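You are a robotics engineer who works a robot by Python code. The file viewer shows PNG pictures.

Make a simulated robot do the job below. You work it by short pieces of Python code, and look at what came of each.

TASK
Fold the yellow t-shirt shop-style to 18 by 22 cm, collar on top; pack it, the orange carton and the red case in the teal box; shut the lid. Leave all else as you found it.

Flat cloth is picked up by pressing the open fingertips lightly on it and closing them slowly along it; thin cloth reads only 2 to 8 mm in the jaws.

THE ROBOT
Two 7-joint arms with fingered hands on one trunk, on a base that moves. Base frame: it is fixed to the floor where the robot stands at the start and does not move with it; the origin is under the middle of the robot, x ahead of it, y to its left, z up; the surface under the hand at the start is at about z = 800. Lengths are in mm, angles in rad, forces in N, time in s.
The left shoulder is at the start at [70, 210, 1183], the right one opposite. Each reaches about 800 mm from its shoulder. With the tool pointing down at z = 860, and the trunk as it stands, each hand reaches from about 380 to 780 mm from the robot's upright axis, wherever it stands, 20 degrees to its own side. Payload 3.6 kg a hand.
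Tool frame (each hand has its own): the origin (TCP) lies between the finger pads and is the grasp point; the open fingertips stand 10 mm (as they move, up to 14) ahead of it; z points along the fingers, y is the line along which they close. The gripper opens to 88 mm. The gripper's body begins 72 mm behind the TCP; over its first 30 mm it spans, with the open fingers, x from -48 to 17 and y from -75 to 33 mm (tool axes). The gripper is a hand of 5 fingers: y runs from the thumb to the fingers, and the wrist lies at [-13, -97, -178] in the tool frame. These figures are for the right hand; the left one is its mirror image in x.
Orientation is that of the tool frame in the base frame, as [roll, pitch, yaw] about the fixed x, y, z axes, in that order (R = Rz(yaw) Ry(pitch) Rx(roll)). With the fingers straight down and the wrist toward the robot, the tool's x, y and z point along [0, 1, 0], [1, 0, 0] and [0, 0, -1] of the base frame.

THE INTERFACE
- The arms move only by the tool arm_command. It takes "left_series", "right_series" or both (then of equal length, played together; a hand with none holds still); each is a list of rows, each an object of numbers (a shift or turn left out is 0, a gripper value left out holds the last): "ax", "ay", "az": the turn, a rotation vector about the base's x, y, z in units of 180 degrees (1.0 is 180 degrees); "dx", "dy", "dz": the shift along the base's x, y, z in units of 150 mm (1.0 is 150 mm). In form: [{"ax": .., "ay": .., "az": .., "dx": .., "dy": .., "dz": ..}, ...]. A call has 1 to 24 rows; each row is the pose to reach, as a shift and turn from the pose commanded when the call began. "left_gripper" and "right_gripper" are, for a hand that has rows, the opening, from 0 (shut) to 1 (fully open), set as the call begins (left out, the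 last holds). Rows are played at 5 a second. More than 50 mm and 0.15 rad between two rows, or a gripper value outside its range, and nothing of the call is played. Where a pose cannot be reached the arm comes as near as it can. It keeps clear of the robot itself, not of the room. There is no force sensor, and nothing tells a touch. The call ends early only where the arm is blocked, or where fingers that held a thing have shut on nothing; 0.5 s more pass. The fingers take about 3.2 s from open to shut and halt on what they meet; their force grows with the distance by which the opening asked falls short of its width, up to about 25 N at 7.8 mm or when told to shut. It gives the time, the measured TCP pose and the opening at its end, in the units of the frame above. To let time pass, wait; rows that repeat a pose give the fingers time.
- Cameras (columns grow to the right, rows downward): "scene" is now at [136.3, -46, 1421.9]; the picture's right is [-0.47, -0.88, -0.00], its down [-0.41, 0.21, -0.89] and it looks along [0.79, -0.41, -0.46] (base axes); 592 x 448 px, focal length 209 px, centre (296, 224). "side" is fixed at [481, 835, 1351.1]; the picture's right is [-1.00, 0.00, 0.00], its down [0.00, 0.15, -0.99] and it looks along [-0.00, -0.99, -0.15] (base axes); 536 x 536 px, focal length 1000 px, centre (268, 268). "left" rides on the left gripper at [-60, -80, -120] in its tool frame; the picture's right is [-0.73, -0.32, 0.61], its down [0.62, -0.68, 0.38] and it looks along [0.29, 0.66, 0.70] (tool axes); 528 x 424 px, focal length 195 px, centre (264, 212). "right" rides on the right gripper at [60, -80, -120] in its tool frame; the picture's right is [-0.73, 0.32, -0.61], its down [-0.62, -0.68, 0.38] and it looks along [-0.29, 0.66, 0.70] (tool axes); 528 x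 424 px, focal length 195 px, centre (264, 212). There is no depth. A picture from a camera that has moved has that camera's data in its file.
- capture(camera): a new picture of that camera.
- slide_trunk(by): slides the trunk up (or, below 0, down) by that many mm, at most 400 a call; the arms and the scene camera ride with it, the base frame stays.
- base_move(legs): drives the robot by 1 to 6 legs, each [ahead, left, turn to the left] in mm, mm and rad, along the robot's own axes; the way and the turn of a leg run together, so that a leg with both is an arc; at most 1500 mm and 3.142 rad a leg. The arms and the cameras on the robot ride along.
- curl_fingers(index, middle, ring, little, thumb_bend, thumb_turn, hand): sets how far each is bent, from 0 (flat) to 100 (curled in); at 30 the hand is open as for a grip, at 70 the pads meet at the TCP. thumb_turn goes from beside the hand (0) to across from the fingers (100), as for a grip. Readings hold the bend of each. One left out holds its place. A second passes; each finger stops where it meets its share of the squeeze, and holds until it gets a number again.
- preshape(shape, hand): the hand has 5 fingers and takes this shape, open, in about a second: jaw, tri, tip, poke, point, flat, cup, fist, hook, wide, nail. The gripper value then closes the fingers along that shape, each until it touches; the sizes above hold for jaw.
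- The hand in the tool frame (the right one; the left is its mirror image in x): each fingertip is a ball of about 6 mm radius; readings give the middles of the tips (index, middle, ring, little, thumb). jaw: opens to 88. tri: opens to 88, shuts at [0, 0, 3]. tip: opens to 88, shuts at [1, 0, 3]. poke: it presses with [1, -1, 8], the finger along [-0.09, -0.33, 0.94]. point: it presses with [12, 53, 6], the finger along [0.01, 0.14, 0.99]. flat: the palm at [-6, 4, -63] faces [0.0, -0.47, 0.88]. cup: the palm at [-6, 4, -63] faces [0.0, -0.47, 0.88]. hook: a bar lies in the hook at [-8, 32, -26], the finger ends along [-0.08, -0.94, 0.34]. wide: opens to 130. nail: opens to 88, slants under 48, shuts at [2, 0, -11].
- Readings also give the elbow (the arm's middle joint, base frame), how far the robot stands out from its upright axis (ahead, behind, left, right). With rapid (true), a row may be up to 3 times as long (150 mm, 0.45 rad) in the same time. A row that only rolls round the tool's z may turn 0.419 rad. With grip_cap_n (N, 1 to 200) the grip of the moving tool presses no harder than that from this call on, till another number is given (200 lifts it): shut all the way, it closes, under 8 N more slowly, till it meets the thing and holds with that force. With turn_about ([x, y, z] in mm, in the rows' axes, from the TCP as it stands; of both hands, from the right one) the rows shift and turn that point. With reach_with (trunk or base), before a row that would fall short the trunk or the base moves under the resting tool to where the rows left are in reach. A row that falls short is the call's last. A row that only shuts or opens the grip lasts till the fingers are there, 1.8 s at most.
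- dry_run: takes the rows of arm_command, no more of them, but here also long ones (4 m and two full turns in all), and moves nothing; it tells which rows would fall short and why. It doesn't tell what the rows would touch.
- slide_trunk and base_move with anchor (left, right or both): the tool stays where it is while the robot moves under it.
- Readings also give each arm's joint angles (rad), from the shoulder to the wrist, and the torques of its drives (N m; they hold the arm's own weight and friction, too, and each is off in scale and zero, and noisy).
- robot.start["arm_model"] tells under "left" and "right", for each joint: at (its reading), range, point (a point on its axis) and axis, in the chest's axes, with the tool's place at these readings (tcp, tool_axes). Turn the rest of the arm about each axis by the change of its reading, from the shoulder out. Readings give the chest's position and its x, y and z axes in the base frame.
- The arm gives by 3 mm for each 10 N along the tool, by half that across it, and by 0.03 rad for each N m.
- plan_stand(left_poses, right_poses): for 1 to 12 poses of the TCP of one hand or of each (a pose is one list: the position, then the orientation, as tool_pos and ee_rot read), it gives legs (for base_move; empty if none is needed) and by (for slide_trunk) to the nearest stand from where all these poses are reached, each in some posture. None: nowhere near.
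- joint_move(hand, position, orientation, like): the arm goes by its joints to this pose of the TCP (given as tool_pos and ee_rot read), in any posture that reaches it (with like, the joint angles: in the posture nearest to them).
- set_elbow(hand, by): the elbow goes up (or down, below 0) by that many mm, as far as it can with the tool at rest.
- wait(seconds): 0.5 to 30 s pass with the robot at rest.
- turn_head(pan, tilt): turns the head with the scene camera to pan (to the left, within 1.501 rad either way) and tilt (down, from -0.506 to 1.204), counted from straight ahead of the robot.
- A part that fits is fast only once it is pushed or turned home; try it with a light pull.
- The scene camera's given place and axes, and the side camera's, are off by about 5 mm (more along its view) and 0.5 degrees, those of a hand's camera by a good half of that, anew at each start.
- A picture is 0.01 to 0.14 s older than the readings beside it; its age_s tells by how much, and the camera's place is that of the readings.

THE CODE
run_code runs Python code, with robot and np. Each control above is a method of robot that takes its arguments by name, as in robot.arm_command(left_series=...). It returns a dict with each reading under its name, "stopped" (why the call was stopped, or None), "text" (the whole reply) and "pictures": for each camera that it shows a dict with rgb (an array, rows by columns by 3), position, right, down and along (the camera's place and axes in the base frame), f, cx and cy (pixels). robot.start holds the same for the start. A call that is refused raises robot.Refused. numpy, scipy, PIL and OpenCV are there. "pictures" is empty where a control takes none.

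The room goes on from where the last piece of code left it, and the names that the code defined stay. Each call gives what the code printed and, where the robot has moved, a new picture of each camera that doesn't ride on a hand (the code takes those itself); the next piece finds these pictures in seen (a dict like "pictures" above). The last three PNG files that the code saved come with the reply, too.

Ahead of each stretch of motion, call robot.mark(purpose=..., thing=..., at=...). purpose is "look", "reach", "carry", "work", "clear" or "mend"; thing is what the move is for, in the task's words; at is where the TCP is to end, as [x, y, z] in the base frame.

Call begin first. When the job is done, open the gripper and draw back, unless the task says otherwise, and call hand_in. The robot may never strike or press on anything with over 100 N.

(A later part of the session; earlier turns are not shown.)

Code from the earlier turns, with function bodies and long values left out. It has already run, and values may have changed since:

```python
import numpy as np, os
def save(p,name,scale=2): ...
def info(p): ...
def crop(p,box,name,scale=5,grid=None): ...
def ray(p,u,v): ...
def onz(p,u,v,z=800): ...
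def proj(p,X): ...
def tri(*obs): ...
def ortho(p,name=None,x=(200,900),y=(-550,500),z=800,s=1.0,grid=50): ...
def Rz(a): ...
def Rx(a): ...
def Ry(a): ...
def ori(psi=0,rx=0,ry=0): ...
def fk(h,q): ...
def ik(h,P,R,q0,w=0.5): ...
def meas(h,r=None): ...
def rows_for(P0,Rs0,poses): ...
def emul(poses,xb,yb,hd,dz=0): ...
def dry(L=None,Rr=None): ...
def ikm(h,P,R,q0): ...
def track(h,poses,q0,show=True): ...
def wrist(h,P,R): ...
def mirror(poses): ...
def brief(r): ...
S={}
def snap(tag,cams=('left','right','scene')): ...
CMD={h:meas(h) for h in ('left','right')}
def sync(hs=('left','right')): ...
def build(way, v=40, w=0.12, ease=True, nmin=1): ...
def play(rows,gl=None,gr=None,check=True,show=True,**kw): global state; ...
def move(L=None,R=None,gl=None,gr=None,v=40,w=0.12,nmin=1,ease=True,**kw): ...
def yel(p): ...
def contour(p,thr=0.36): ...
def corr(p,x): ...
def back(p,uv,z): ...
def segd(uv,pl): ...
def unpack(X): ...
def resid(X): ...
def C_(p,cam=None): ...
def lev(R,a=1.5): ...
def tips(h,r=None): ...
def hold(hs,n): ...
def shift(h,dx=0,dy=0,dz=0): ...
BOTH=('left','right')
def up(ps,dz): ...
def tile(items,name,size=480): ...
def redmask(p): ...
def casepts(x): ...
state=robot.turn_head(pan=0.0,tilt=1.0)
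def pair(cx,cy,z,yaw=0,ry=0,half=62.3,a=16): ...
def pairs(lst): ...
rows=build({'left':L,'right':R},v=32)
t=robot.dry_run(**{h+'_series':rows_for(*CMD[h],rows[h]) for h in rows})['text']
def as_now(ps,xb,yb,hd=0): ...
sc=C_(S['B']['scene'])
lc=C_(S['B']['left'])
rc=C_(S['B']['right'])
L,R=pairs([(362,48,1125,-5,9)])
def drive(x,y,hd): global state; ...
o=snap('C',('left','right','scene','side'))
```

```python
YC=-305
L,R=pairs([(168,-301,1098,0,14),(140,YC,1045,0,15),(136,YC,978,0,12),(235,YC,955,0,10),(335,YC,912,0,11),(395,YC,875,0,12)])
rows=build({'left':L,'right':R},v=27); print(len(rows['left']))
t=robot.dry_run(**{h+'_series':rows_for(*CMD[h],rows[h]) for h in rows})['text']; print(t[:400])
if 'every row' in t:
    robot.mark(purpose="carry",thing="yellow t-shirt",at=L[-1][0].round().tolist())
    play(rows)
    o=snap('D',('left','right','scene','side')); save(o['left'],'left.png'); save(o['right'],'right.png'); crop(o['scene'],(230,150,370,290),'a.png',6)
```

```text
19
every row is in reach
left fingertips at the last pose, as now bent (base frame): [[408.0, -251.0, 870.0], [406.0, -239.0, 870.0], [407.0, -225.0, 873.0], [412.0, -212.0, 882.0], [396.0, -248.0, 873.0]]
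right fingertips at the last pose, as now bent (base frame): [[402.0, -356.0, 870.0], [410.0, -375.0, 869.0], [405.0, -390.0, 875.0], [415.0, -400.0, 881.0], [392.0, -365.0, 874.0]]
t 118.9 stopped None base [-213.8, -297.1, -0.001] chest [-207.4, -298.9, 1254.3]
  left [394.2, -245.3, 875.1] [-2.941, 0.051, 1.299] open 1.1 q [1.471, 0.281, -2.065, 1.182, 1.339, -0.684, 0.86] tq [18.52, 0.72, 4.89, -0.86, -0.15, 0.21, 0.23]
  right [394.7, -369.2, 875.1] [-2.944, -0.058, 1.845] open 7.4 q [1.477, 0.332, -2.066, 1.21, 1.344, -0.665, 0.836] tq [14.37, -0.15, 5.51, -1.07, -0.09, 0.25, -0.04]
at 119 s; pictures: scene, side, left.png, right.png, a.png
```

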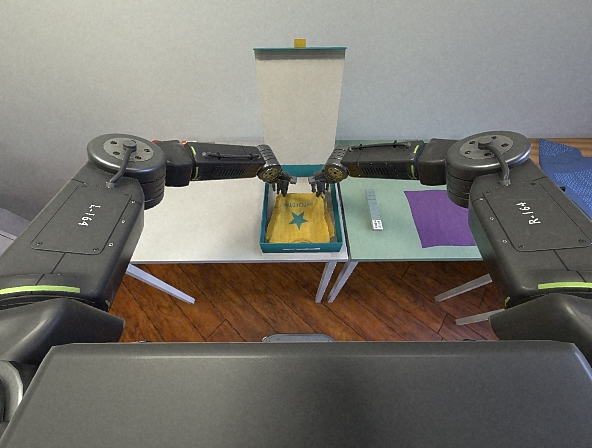

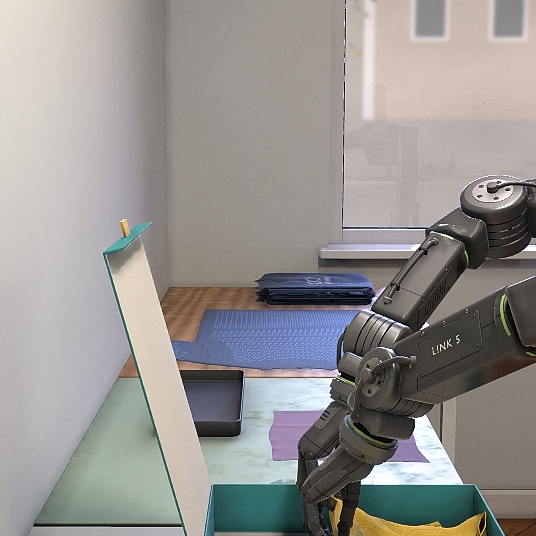

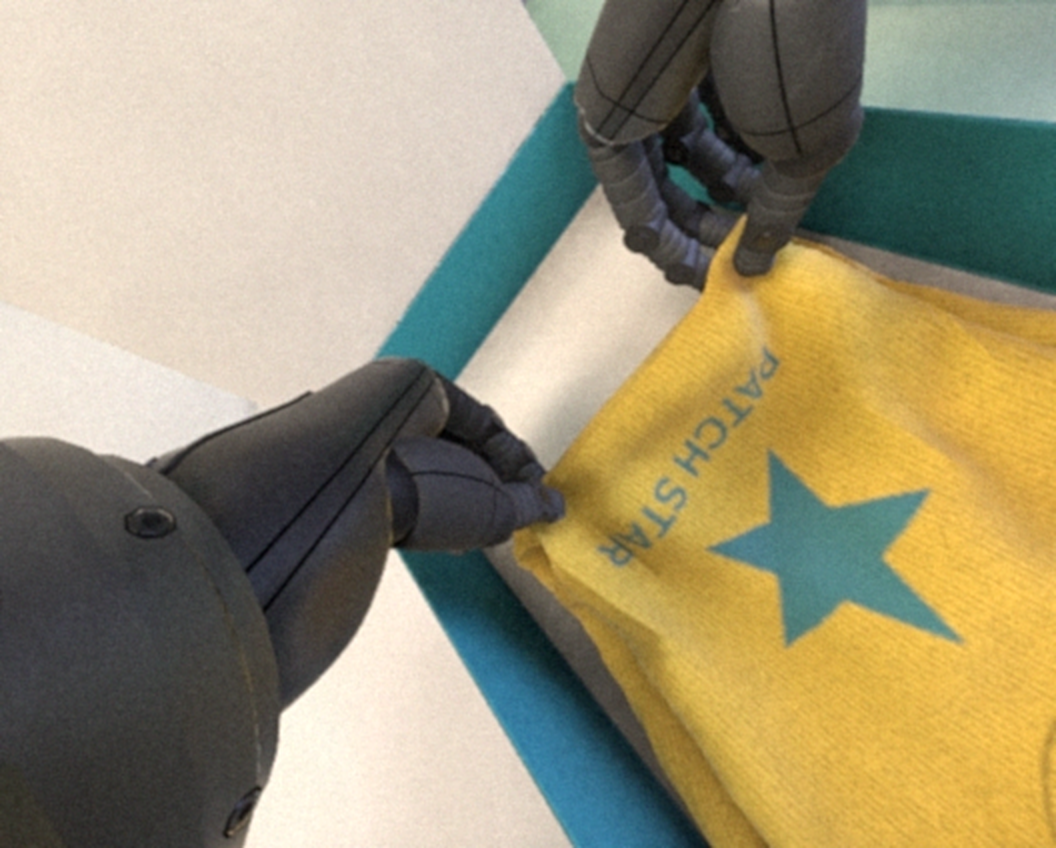

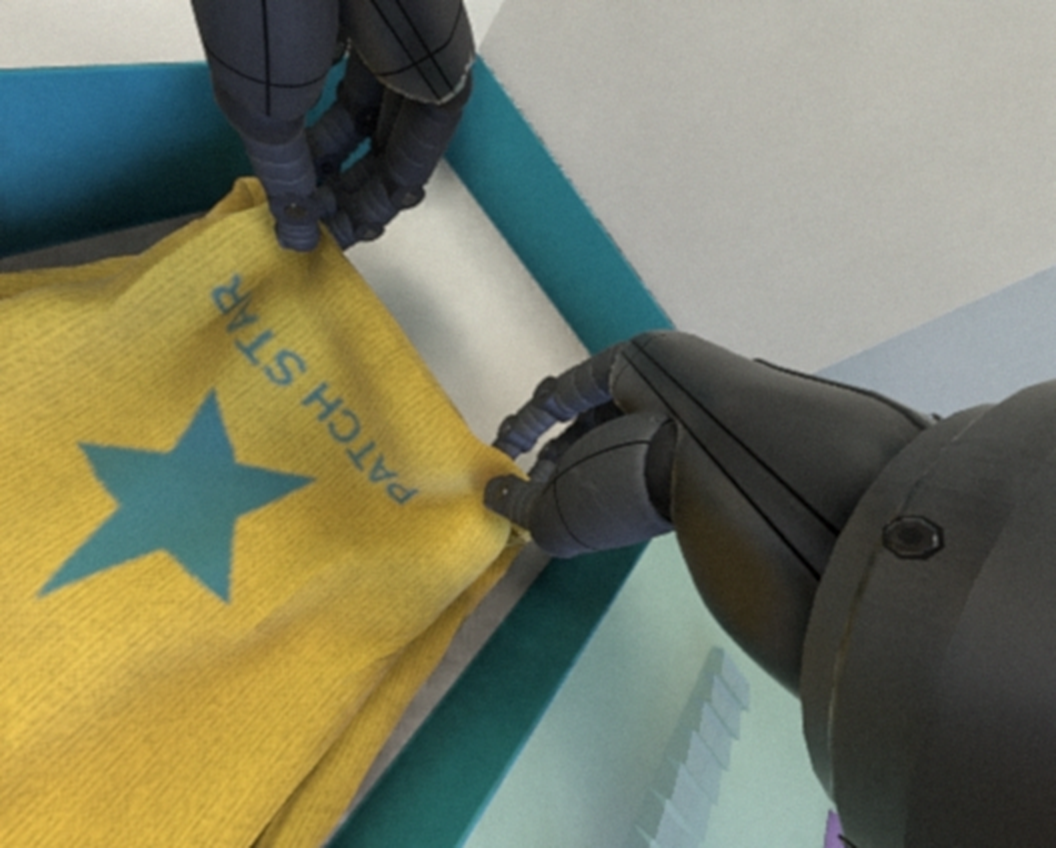

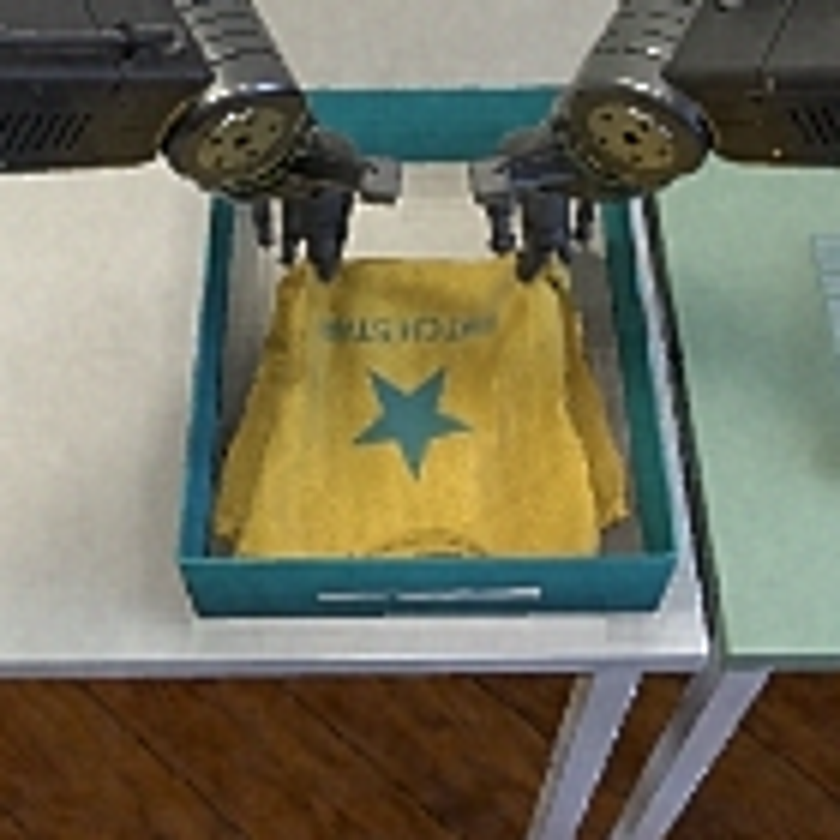

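```python
ortho(C_(S['D']['scene']),'a.png',x=(180,560),y=(-460,-150),z=810,s=2.6,grid=20)
ortho(C_(S['D']['left']),'left.png',x=(180,560),y=(-460,-150),z=810,s=2.6,grid=20)
crop(S['D']['side'],(300,470,520,536),'b.png',6)
```

```text
at 119 s; pictures: a.png, left.png, b.png
```

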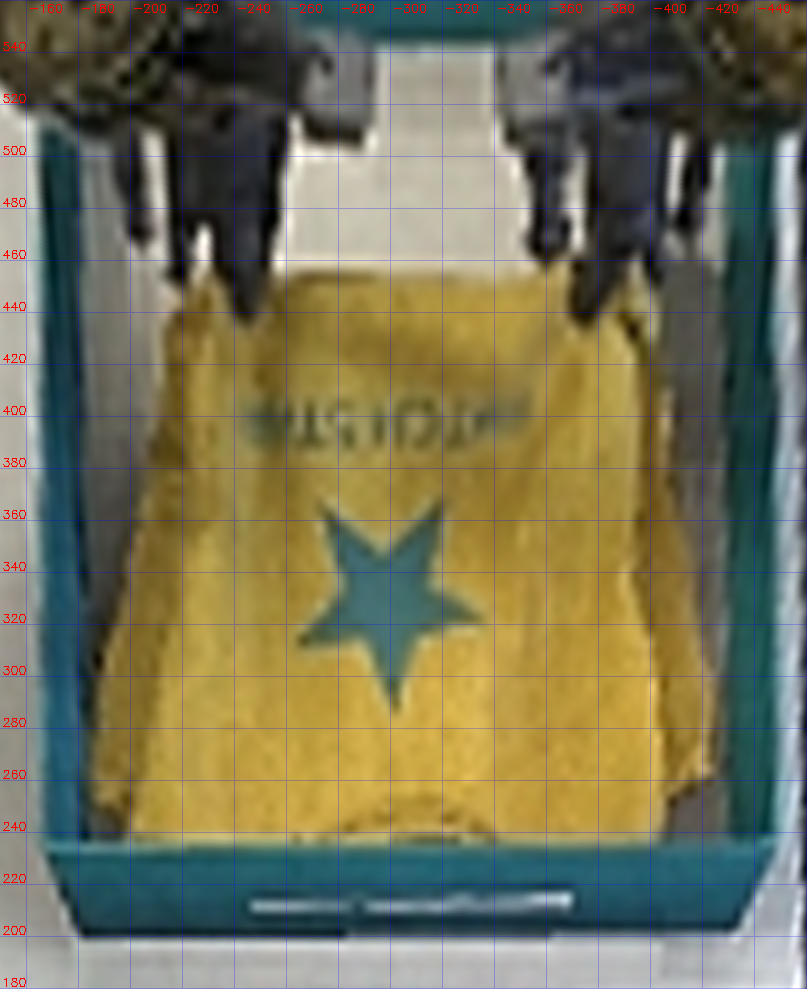

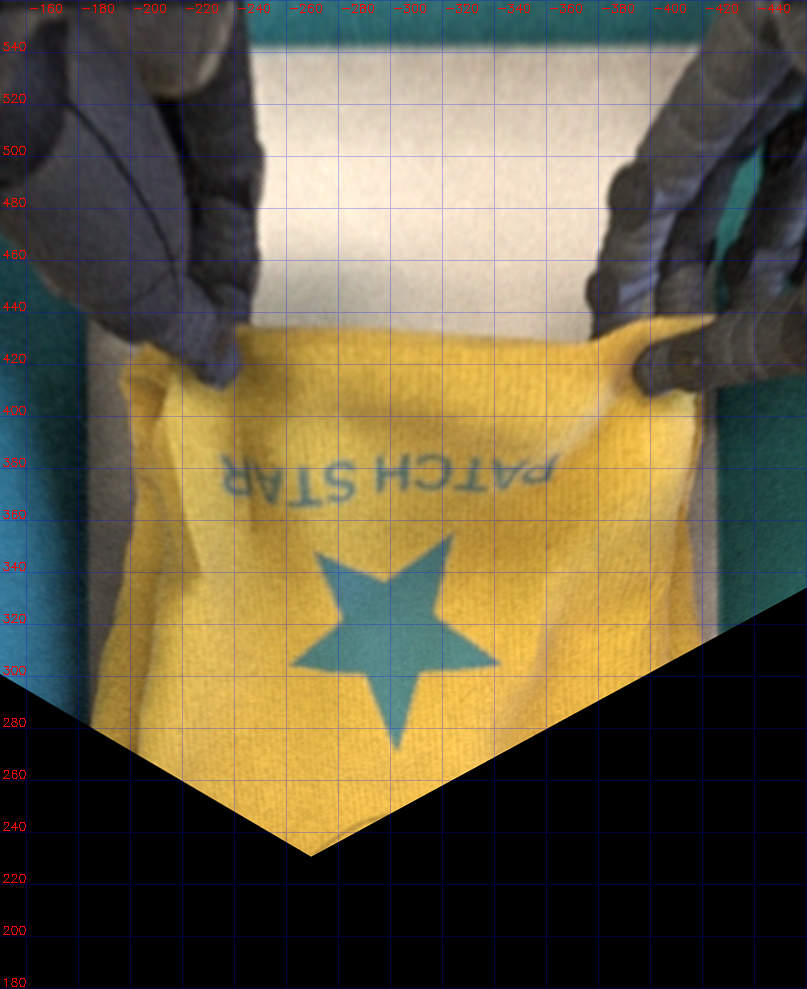

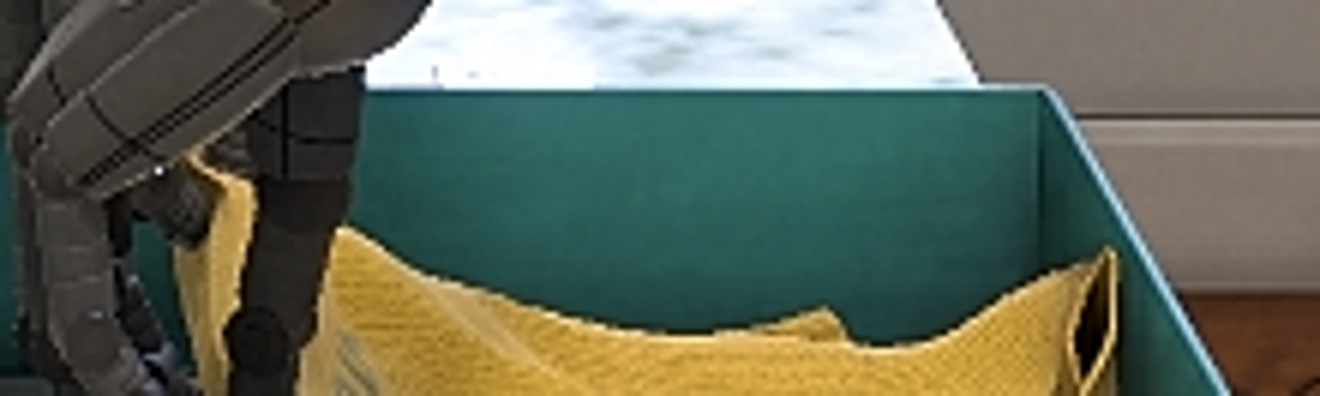

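```python
robot.mark(purpose="carry",thing="yellow t-shirt",at=[450,-244,828])
L,R=pairs([(428,YC,850,0,12),(450,YC,828,0,11)])
move(L=L,R=R,v=16)
o=snap('E',('left','right','scene','side')); save(o['left'],'left.png'); save(o['right'],'right.png'); ortho(C_(o['scene']),'a.png',x=(180,560),y=(-460,-150),z=820,s=2.6,grid=20)
```

```text
t 121.4 stopped None base [-213.8, -297.1, -0.001] chest [-207.4, -298.8, 1254.3]
  left [449.4, -244.9, 828.6] [-2.956, 0.051, 1.296] open 1.1 q [1.236, 0.03, -1.88, 0.499, 1.599, -0.663, 0.288] tq [19.45, 0.21, 1.86, -0.67, -0.14, 0.3, 0.26]
  right [449.6, -369.2, 827.8] [-2.956, -0.057, 1.846] open 7.0 q [1.246, 0.091, -1.888, 0.56, 1.606, -0.651, 0.288] tq [15.54, 0.32, 2.65, -0.56, -0.13, 0.28, -0.01]
at 122 s; pictures: scene, side, left.png, right.png, a.png
```

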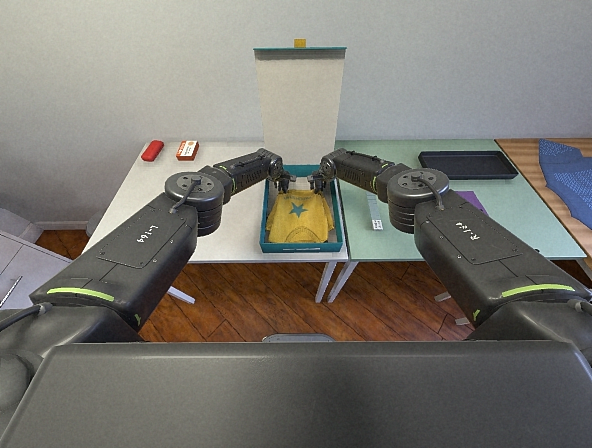

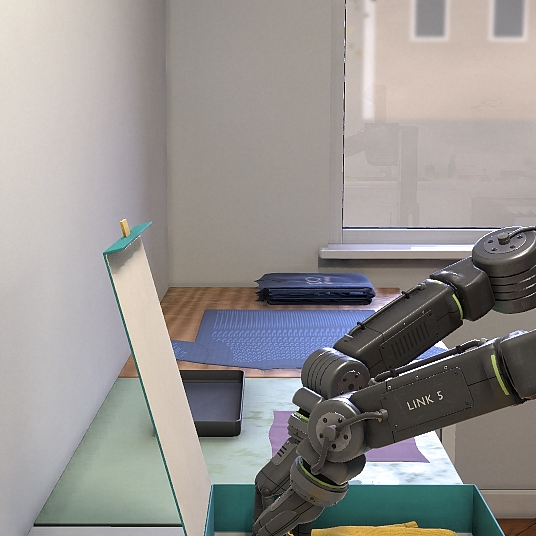

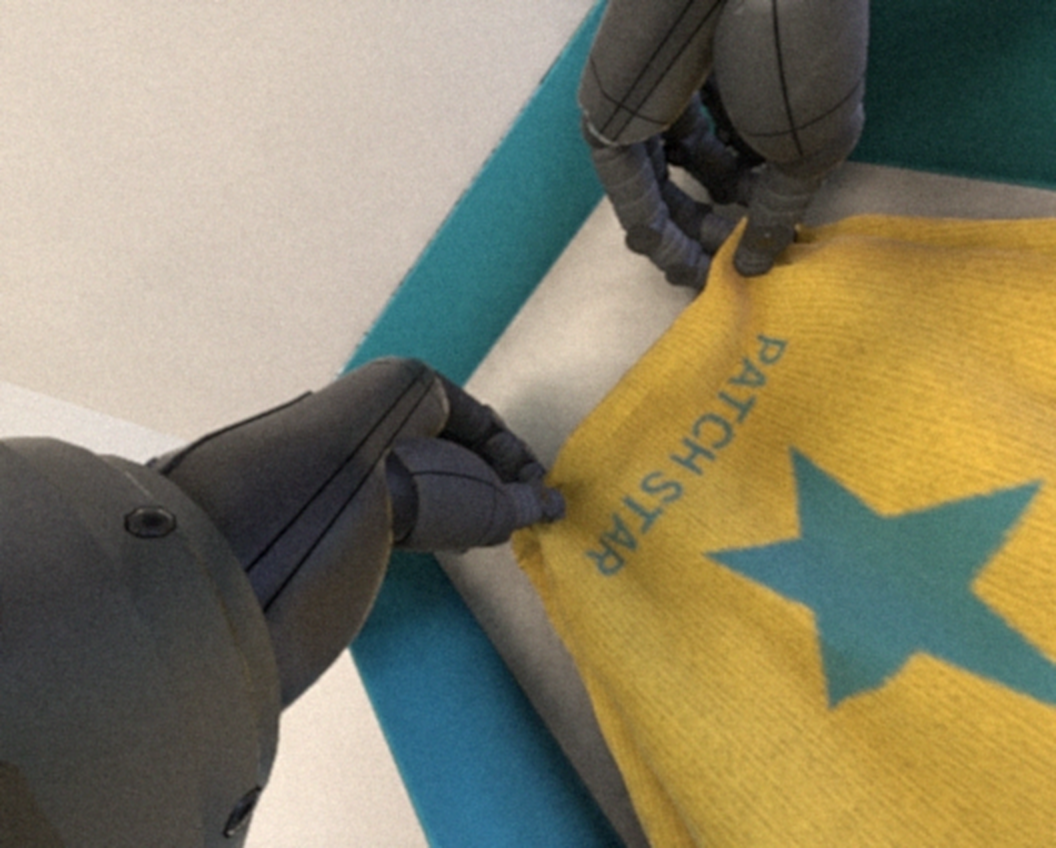

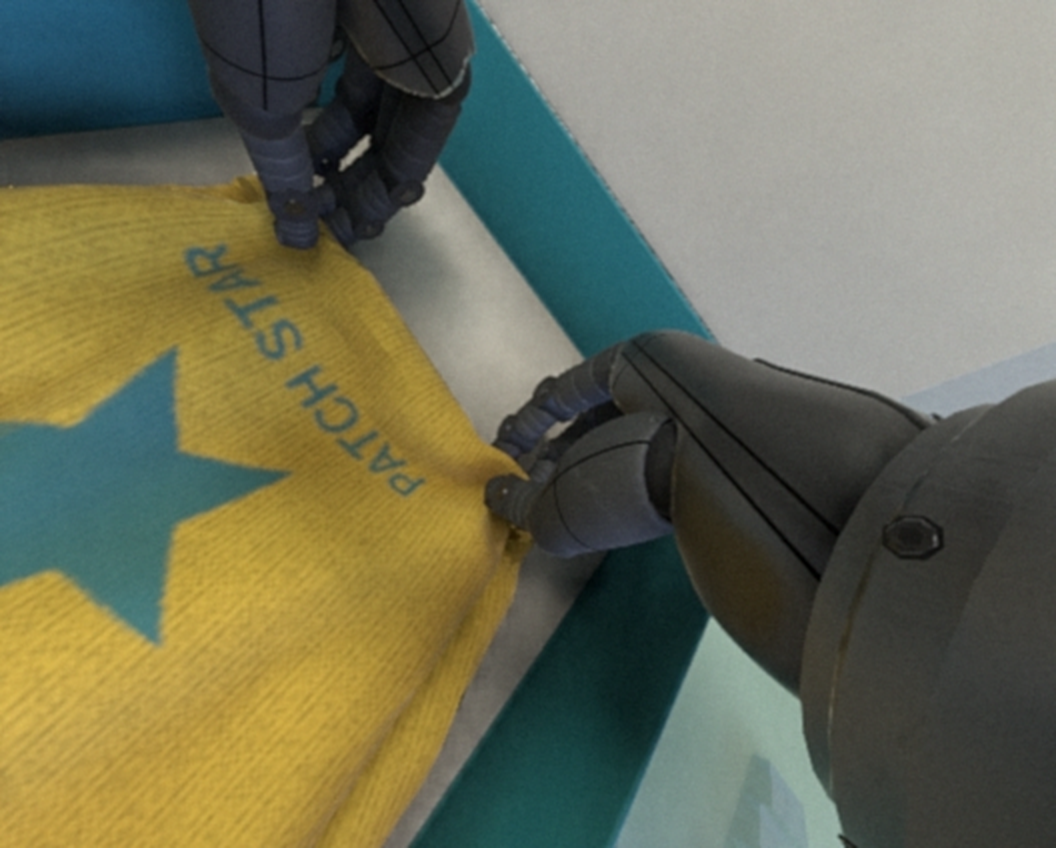

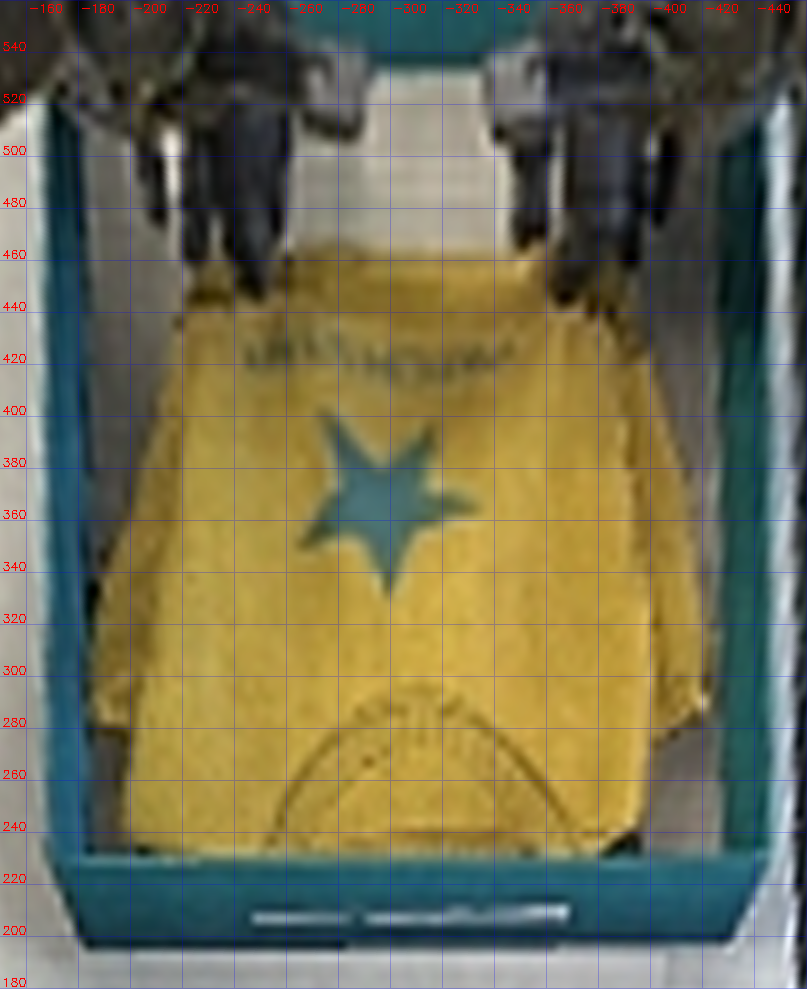

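```python
robot.mark(purpose="carry",thing="yellow t-shirt",at=[429,-244,822])
L,R=pairs([(429,YC,822,0,6)])
move(L=L,R=R,v=8,show=False)
robot.mark(purpose="clear",thing="yellow t-shirt",at=[420,-230,900])
play(hold(BOTH,3),gl=0.24,gr=0.3,show=False)
L,R=pairs([(431,YC,850,0,5),(415,YC,905,0,3,72,12)])
move(L=L,R=R,v=22)
o=snap('F',('left','right','scene')); save(o['left'],'left.png'); save(o['right'],'right.png'); ortho(C_(o['scene']),'a.png',x=(180,560),y=(-460,-150),z=820,s=2.6,grid=20)
PLs=[([360,-205,960],ori(30,-25)),([305,-245,965],ori(90,-62)),([305,-245,883],ori(90,-62)),([305,-285,883],ori(90,-62))]
PRs=[([360,-405,960],ori(-30,25)),([305,-365,965],ori(-90,62)),([305,-365,883],ori(-90,62)),([305,-325,883],ori(-90,62))]
print(dry(PLs,None)); print(dry(None,PRs))
```

```text
t 129.5 stopped None base [-213.8, -297.1, -0.001] chest [-207.2, -298.9, 1254.3]
  left [415.2, -235.4, 906.0] [-3.091, 0.009, 1.367] open 19.2 q [1.51, 0.342, -2.035, 1.3, 1.038, -0.717, 1.141] tq [18.34, 0.3, 5.43, -0.68, -0.16, 0.1, 0.23]
  right [414.6, -378.6, 905.0] [-3.093, -0.017, 1.779] open 27.4 q [1.508, 0.396, -2.032, 1.33, 1.03, -0.698, 1.124] tq [14.25, 0.7, 5.59, -0.44, -0.29, 0.19, 0.03]
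every row is in reach
left fingertips at the last pose, as now bent (base frame): [[310.0, -281.0, 865.0], [296.0, -280.0, 866.0], [282.0, -278.0, 869.0], [269.0, -268.0, 871.0], [304.0, -295.0, 896.0]]
every row is in reach
right fingertips at the last pose, as now bent (base frame): [[310.0, -331.0, 865.0], [295.0, -332.0, 864.0], [282.0, -335.0, 865.0], [269.0, -344.0, 869.0], [304.0, -314.0, 900.0]]
at 129 s; pictures: scene, side, left.png, right.png, a.png
```

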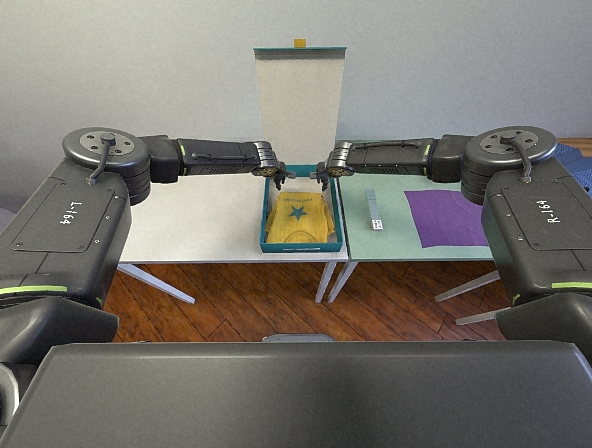

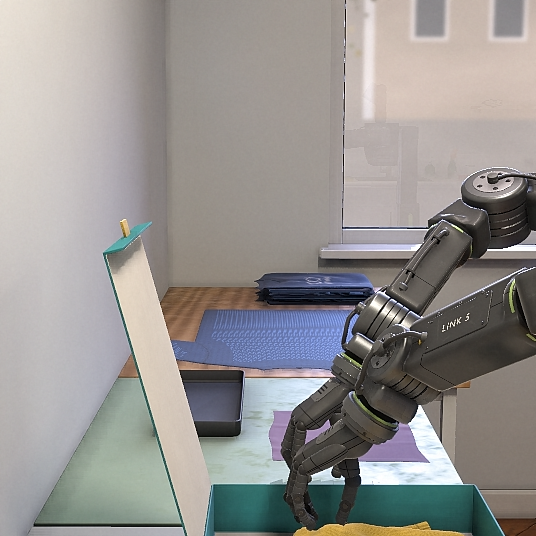

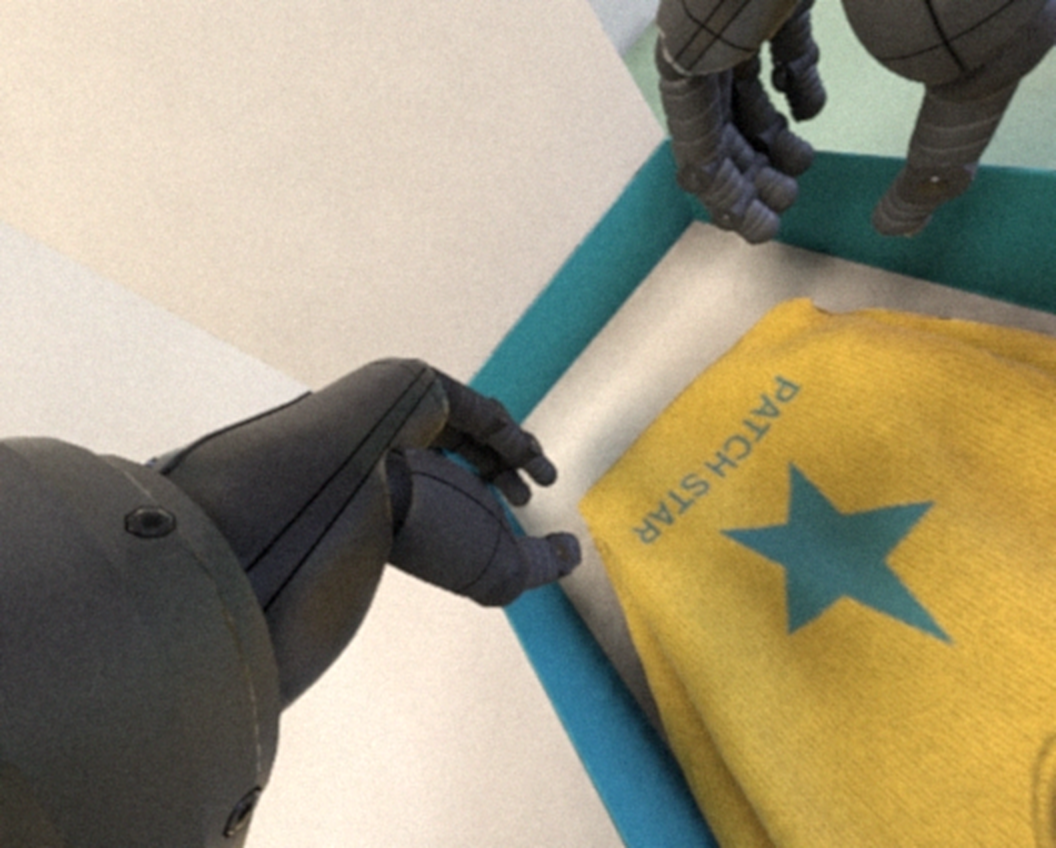

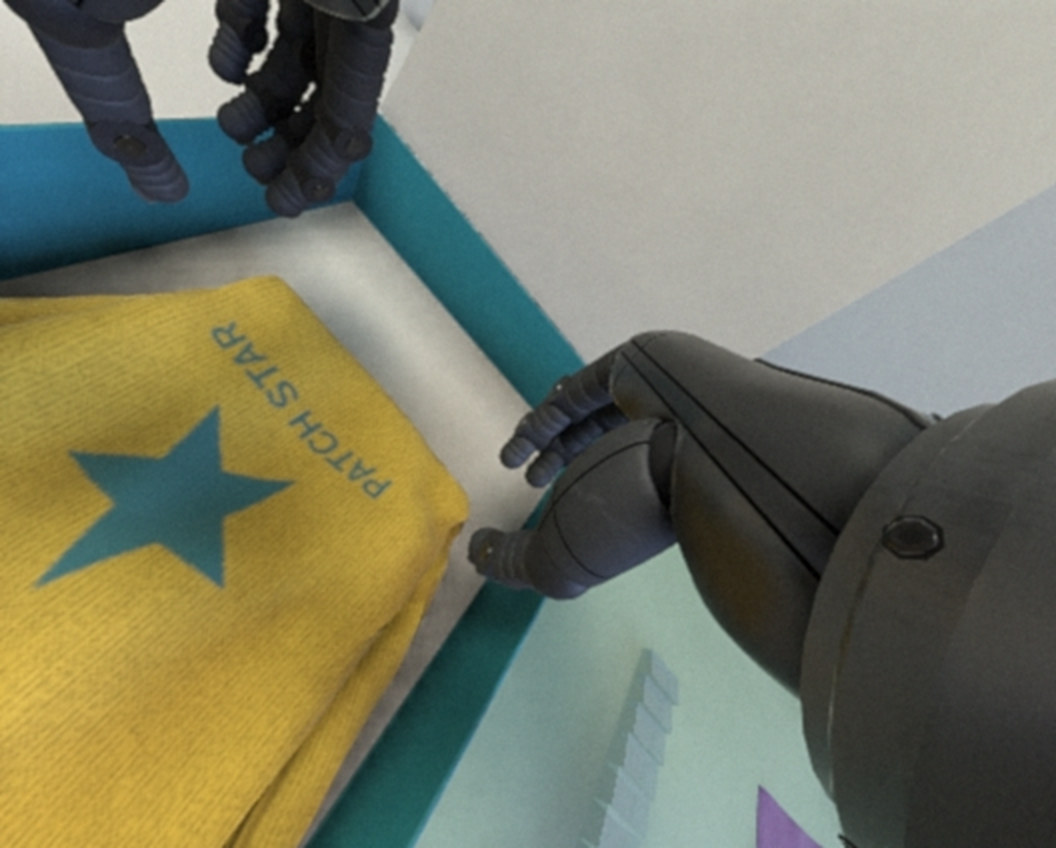

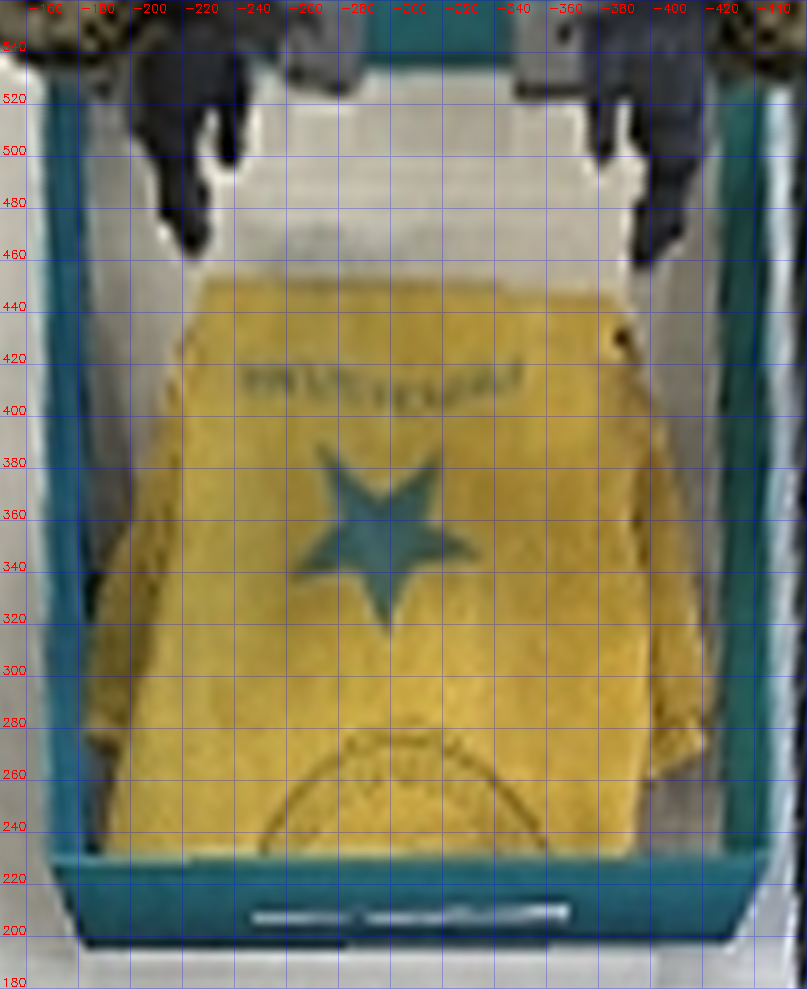

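```python
PADL,PADR=ori(90,-62),ori(-90,62)
L=[([365,-205,965],ori(35,-25)),([305,-232,975],PADL)]
R=[([365,-405,965],ori(-35,25)),([305,-378,975],PADR)]
rows=build({'left':L,'right':R},v=40,w=0.135); print(len(rows['left']))
t=robot.dry_run(**{h+'_series':rows_for(*CMD[h],rows[h]) for h in rows})['text']; print(t[:300])
if 'every row' in t:
    robot.mark(purpose="mend",thing="yellow t-shirt",at=[305,-232,975])
    play(rows,show=False)
    state=robot.preshape(shape='flat',hand='left'); state=robot.preshape(shape='flat',hand='right'); brief(state)
    print(state['left_fingertips'],state['right_fingertips'],state['left_bend']); print(tips('left').tolist(),tips('right').tolist())
    o=snap('G',('left','right','scene')); save(o['left'],'left.png'); save(o['right'],'right.png'); crop(o['scene'],(220,130,380,290),'a.png',6)
```

```text
17
every row is in reach
left fingertips at the last pose, as now bent (base frame): [[310.0, -230.0, 958.0], [296.0, -229.0, 959.0], [282.0, -227.0, 962.0], [269.0, -217.0, 964.0], [305.0, -244.0, 989.0]]
right fingertips at the last pose, as now bent (base frame): [[309.0, -386.0, 957.0], [294.0, -38
t 135.2 stopped None base [-213.8, -297.1, -0.001] chest [-208.1, -298.8, 1252.8]
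  left [304.5, -234.3, 976.1] [-2.061, -0.004, 3.141] open 80.7 q [1.401, 0.724, -1.67, 1.667, 1.709, -1.03, 2.426] tq [15.1, 1.06, 6.29, 1.17, 0.14, 0.13, 0.22]
  right [303.8, -379.7, 975.3] [-2.065, 0.001, -0.002] open 80.7 q [1.393, 0.771, -1.662, 1.681, 1.71, -1.037, 2.396] tq [12.34, 1.18, 6.51, 0.84, 0.1, 0.23, 0.01]
[[-9.8, 81.0, -21.6], [8.4, 89.0, -16.3], [27.0, 80.6, -17.1], [46.7, 62.9, -29.9], [-33.8, 47.2, -40.2]] [[9.2, 75.7, -15.3], [-8.8, 84.3, -11.1], [-27.0, 79.6, -17.2], [-44.6, 58.0, -25.4], [39.5, 43.8, -37.7]] [0.0, 0.0, 1.0, 2.0, 32.0, 0.0]
[[314.1, -177.1, 914.8], [295.9, -178.0, 905.3], [277.3, -181.3, 913.2], [257.7, -178.3, 934.9], [338.2, -176.6, 953.2]] [[312.8, -429.1, 915.9], [294.8, -429.4, 906.4], [276.6, -432.5, 913.4], [259.1, -429.5, 936.3], [343.2, -433.7, 954.6]]
at 135 s; pictures: scene, side, left.png, right.png, a.png
```

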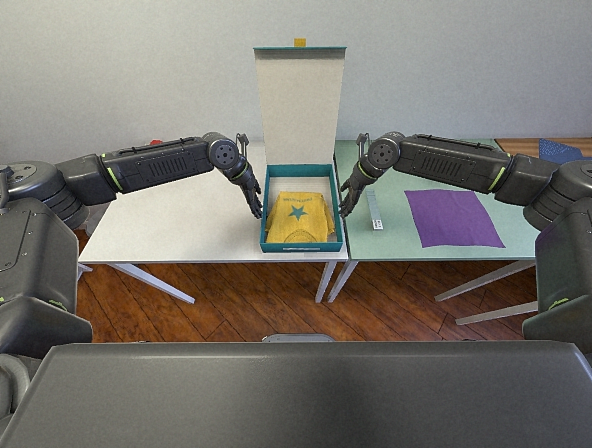

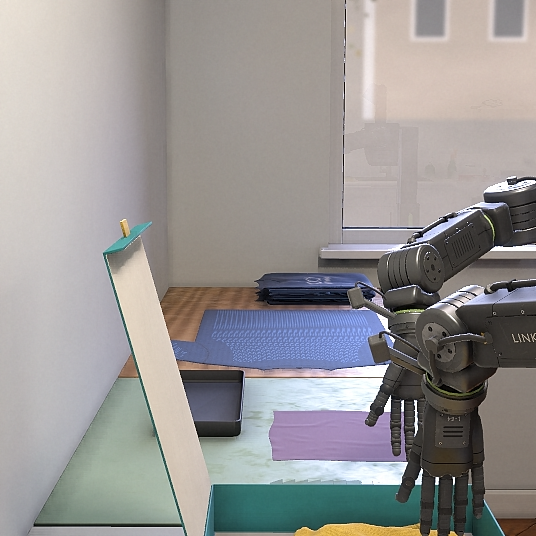

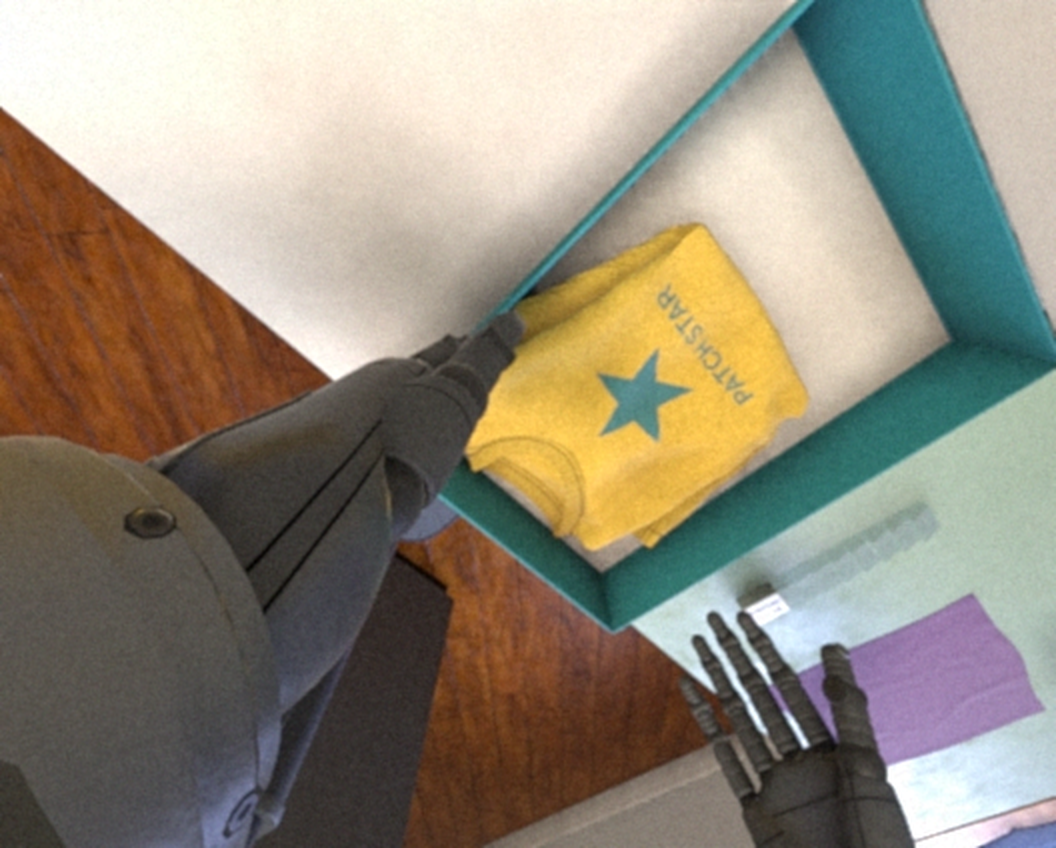

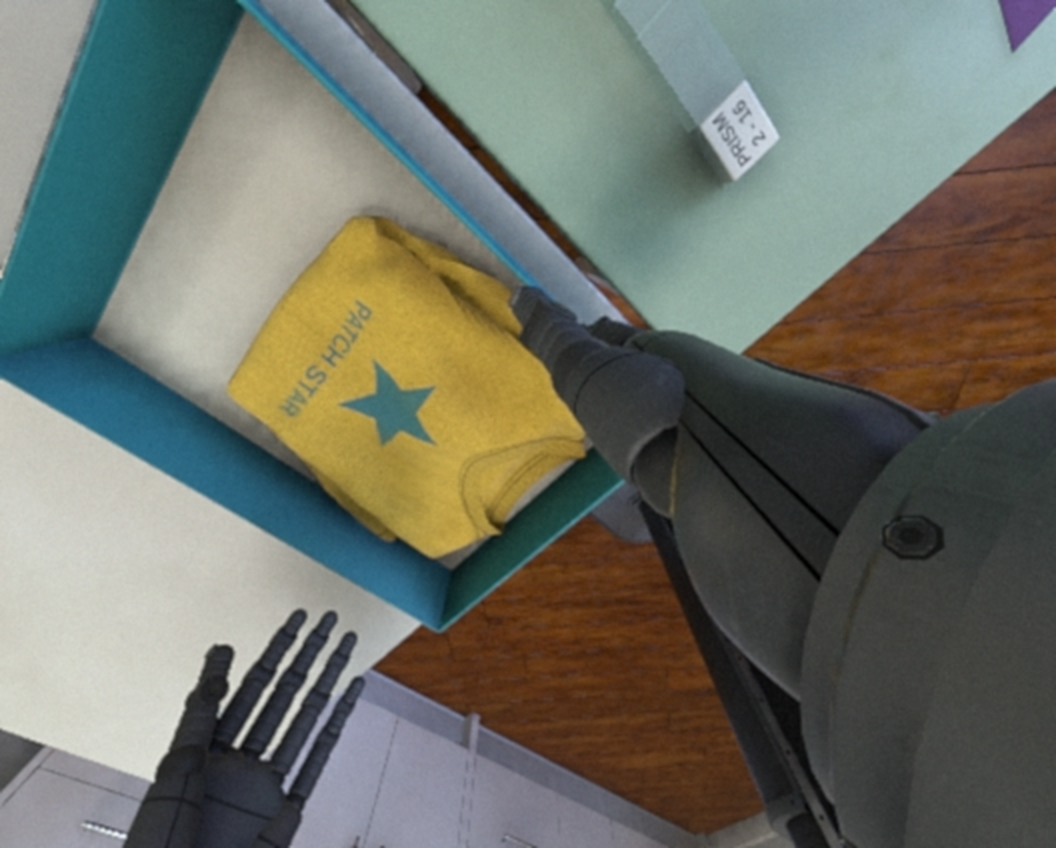

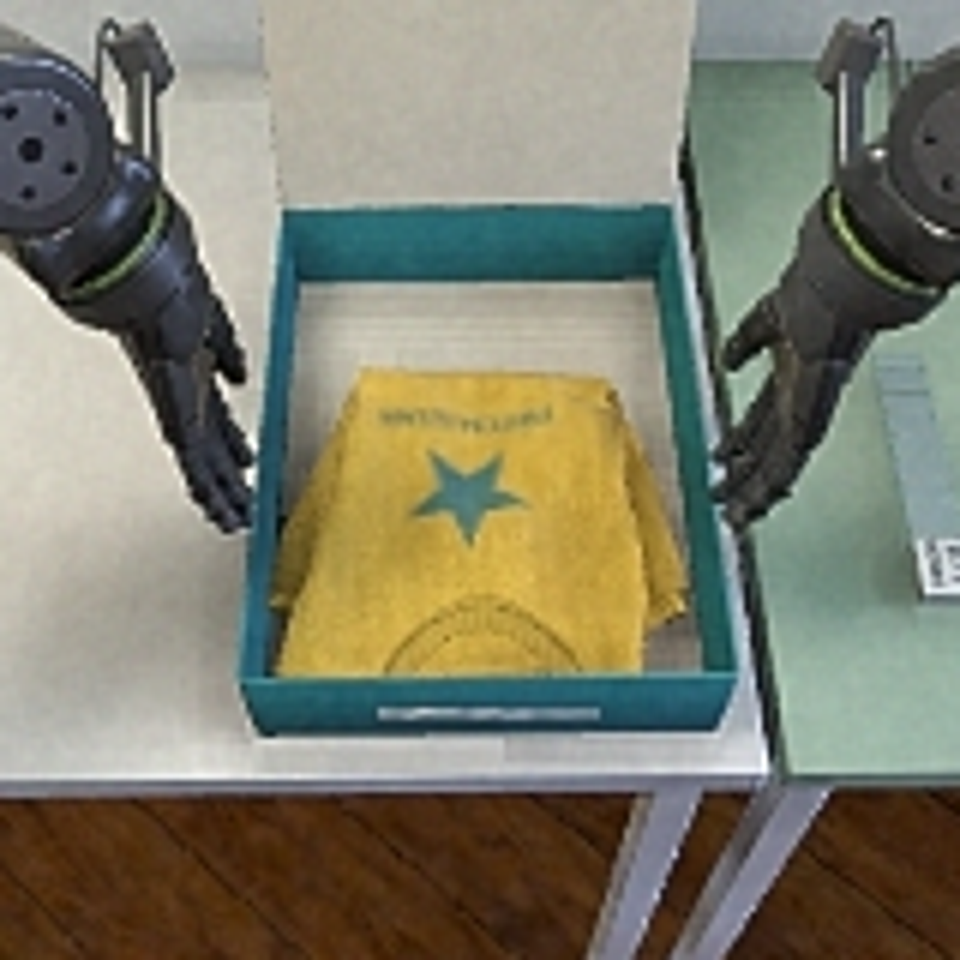

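```python
sc=C_(S['G']['scene']); lc=C_(S['G']['left']); rc=C_(S['G']['right'])
def T2(l=None,r=None,s=None,off=(220,130,6)):
    ob=[]
    if l: ob.append((lc,l[0]/2,l[1]/2))
    if r: ob.append((rc,r[0]/2,r[1]/2))
    if s: ob.append((sc,off[0]+s[0]/off[2],off[1]+s[1]/off[2]))
    return tri(*ob)
print('fold L',T2((698,225),(229,386),(360,370)))
print('fold R',T2((806,400),(358,216),(612,380)))
print('collar L',T2((473,470),(500,532))); print('collar R',T2((556,537),(585,456)))
print('star top',T2((598,436),(434,444),(470,548))); print('star',T2((690,390),(341,404)),T2((656,348),(341,404)),T2((690,390),(377,360)))
print('flare R',T2((650,547),None,(686,607))); print('flare L',T2(None,(393,542),(272,606)))
print('box FR',T2((613,632),None,(738,678)),'FL',T2(None,(440,631),(240,680)),'BL',T2((812,2),(0,378),(283,208)),'BR',T2((1056,368),(243,2),(672,206)))
A=ortho(lc,'left.png',x=(190,480),y=(-450,-160),z=825,s=3,grid=20); B=ortho(rc,'right.png',x=(190,480),y=(-450,-160),z=825,s=3,grid=20)
```

```text
fold L (array([ 449.5, -228.2,  824.4]), [1.4, 1.2, 0.2])
fold R (array([ 443.4, -387.9,  821. ]), [1.2, 2.2, 2.7])
collar L (array([ 210.8, -256.8,  816.5]), [0.9, 0.9])
collar R (array([ 210.3, -362.5,  811.1]), [0.2, 0.2])
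star top (array([ 310.9, -297. ,  829.6]), [1.2, 2.7, 1.8])
star (array([ 380.3, -296.1,  862.5]), [0.1, 0.1]) (array([ 383.2, -273.2,  826.6]), [0.3, 0.3]) (array([ 383.2, -318. ,  823.3]), [0.2, 0.2])
flare R (array([ 271.8, -420.7,  824.1]), [0.1, 0.1])
flare L (array([ 276.7, -183.7,  819. ]), [0.1, 0.1])
box FR (array([ 205.8, -435.4,  866.8]), [1.2, 1.2]) FL (array([ 204.9, -178.4,  868.4]), [1.0, 1.0]) BL (array([ 528.4, -180.3,  876.4]), [12.8, 5.0, 9.7]) BR (array([ 533.1, -428.6,  871.5]), [11.9, 20.7, 10.1])
at 135 s; pictures: left.png, right.png
```

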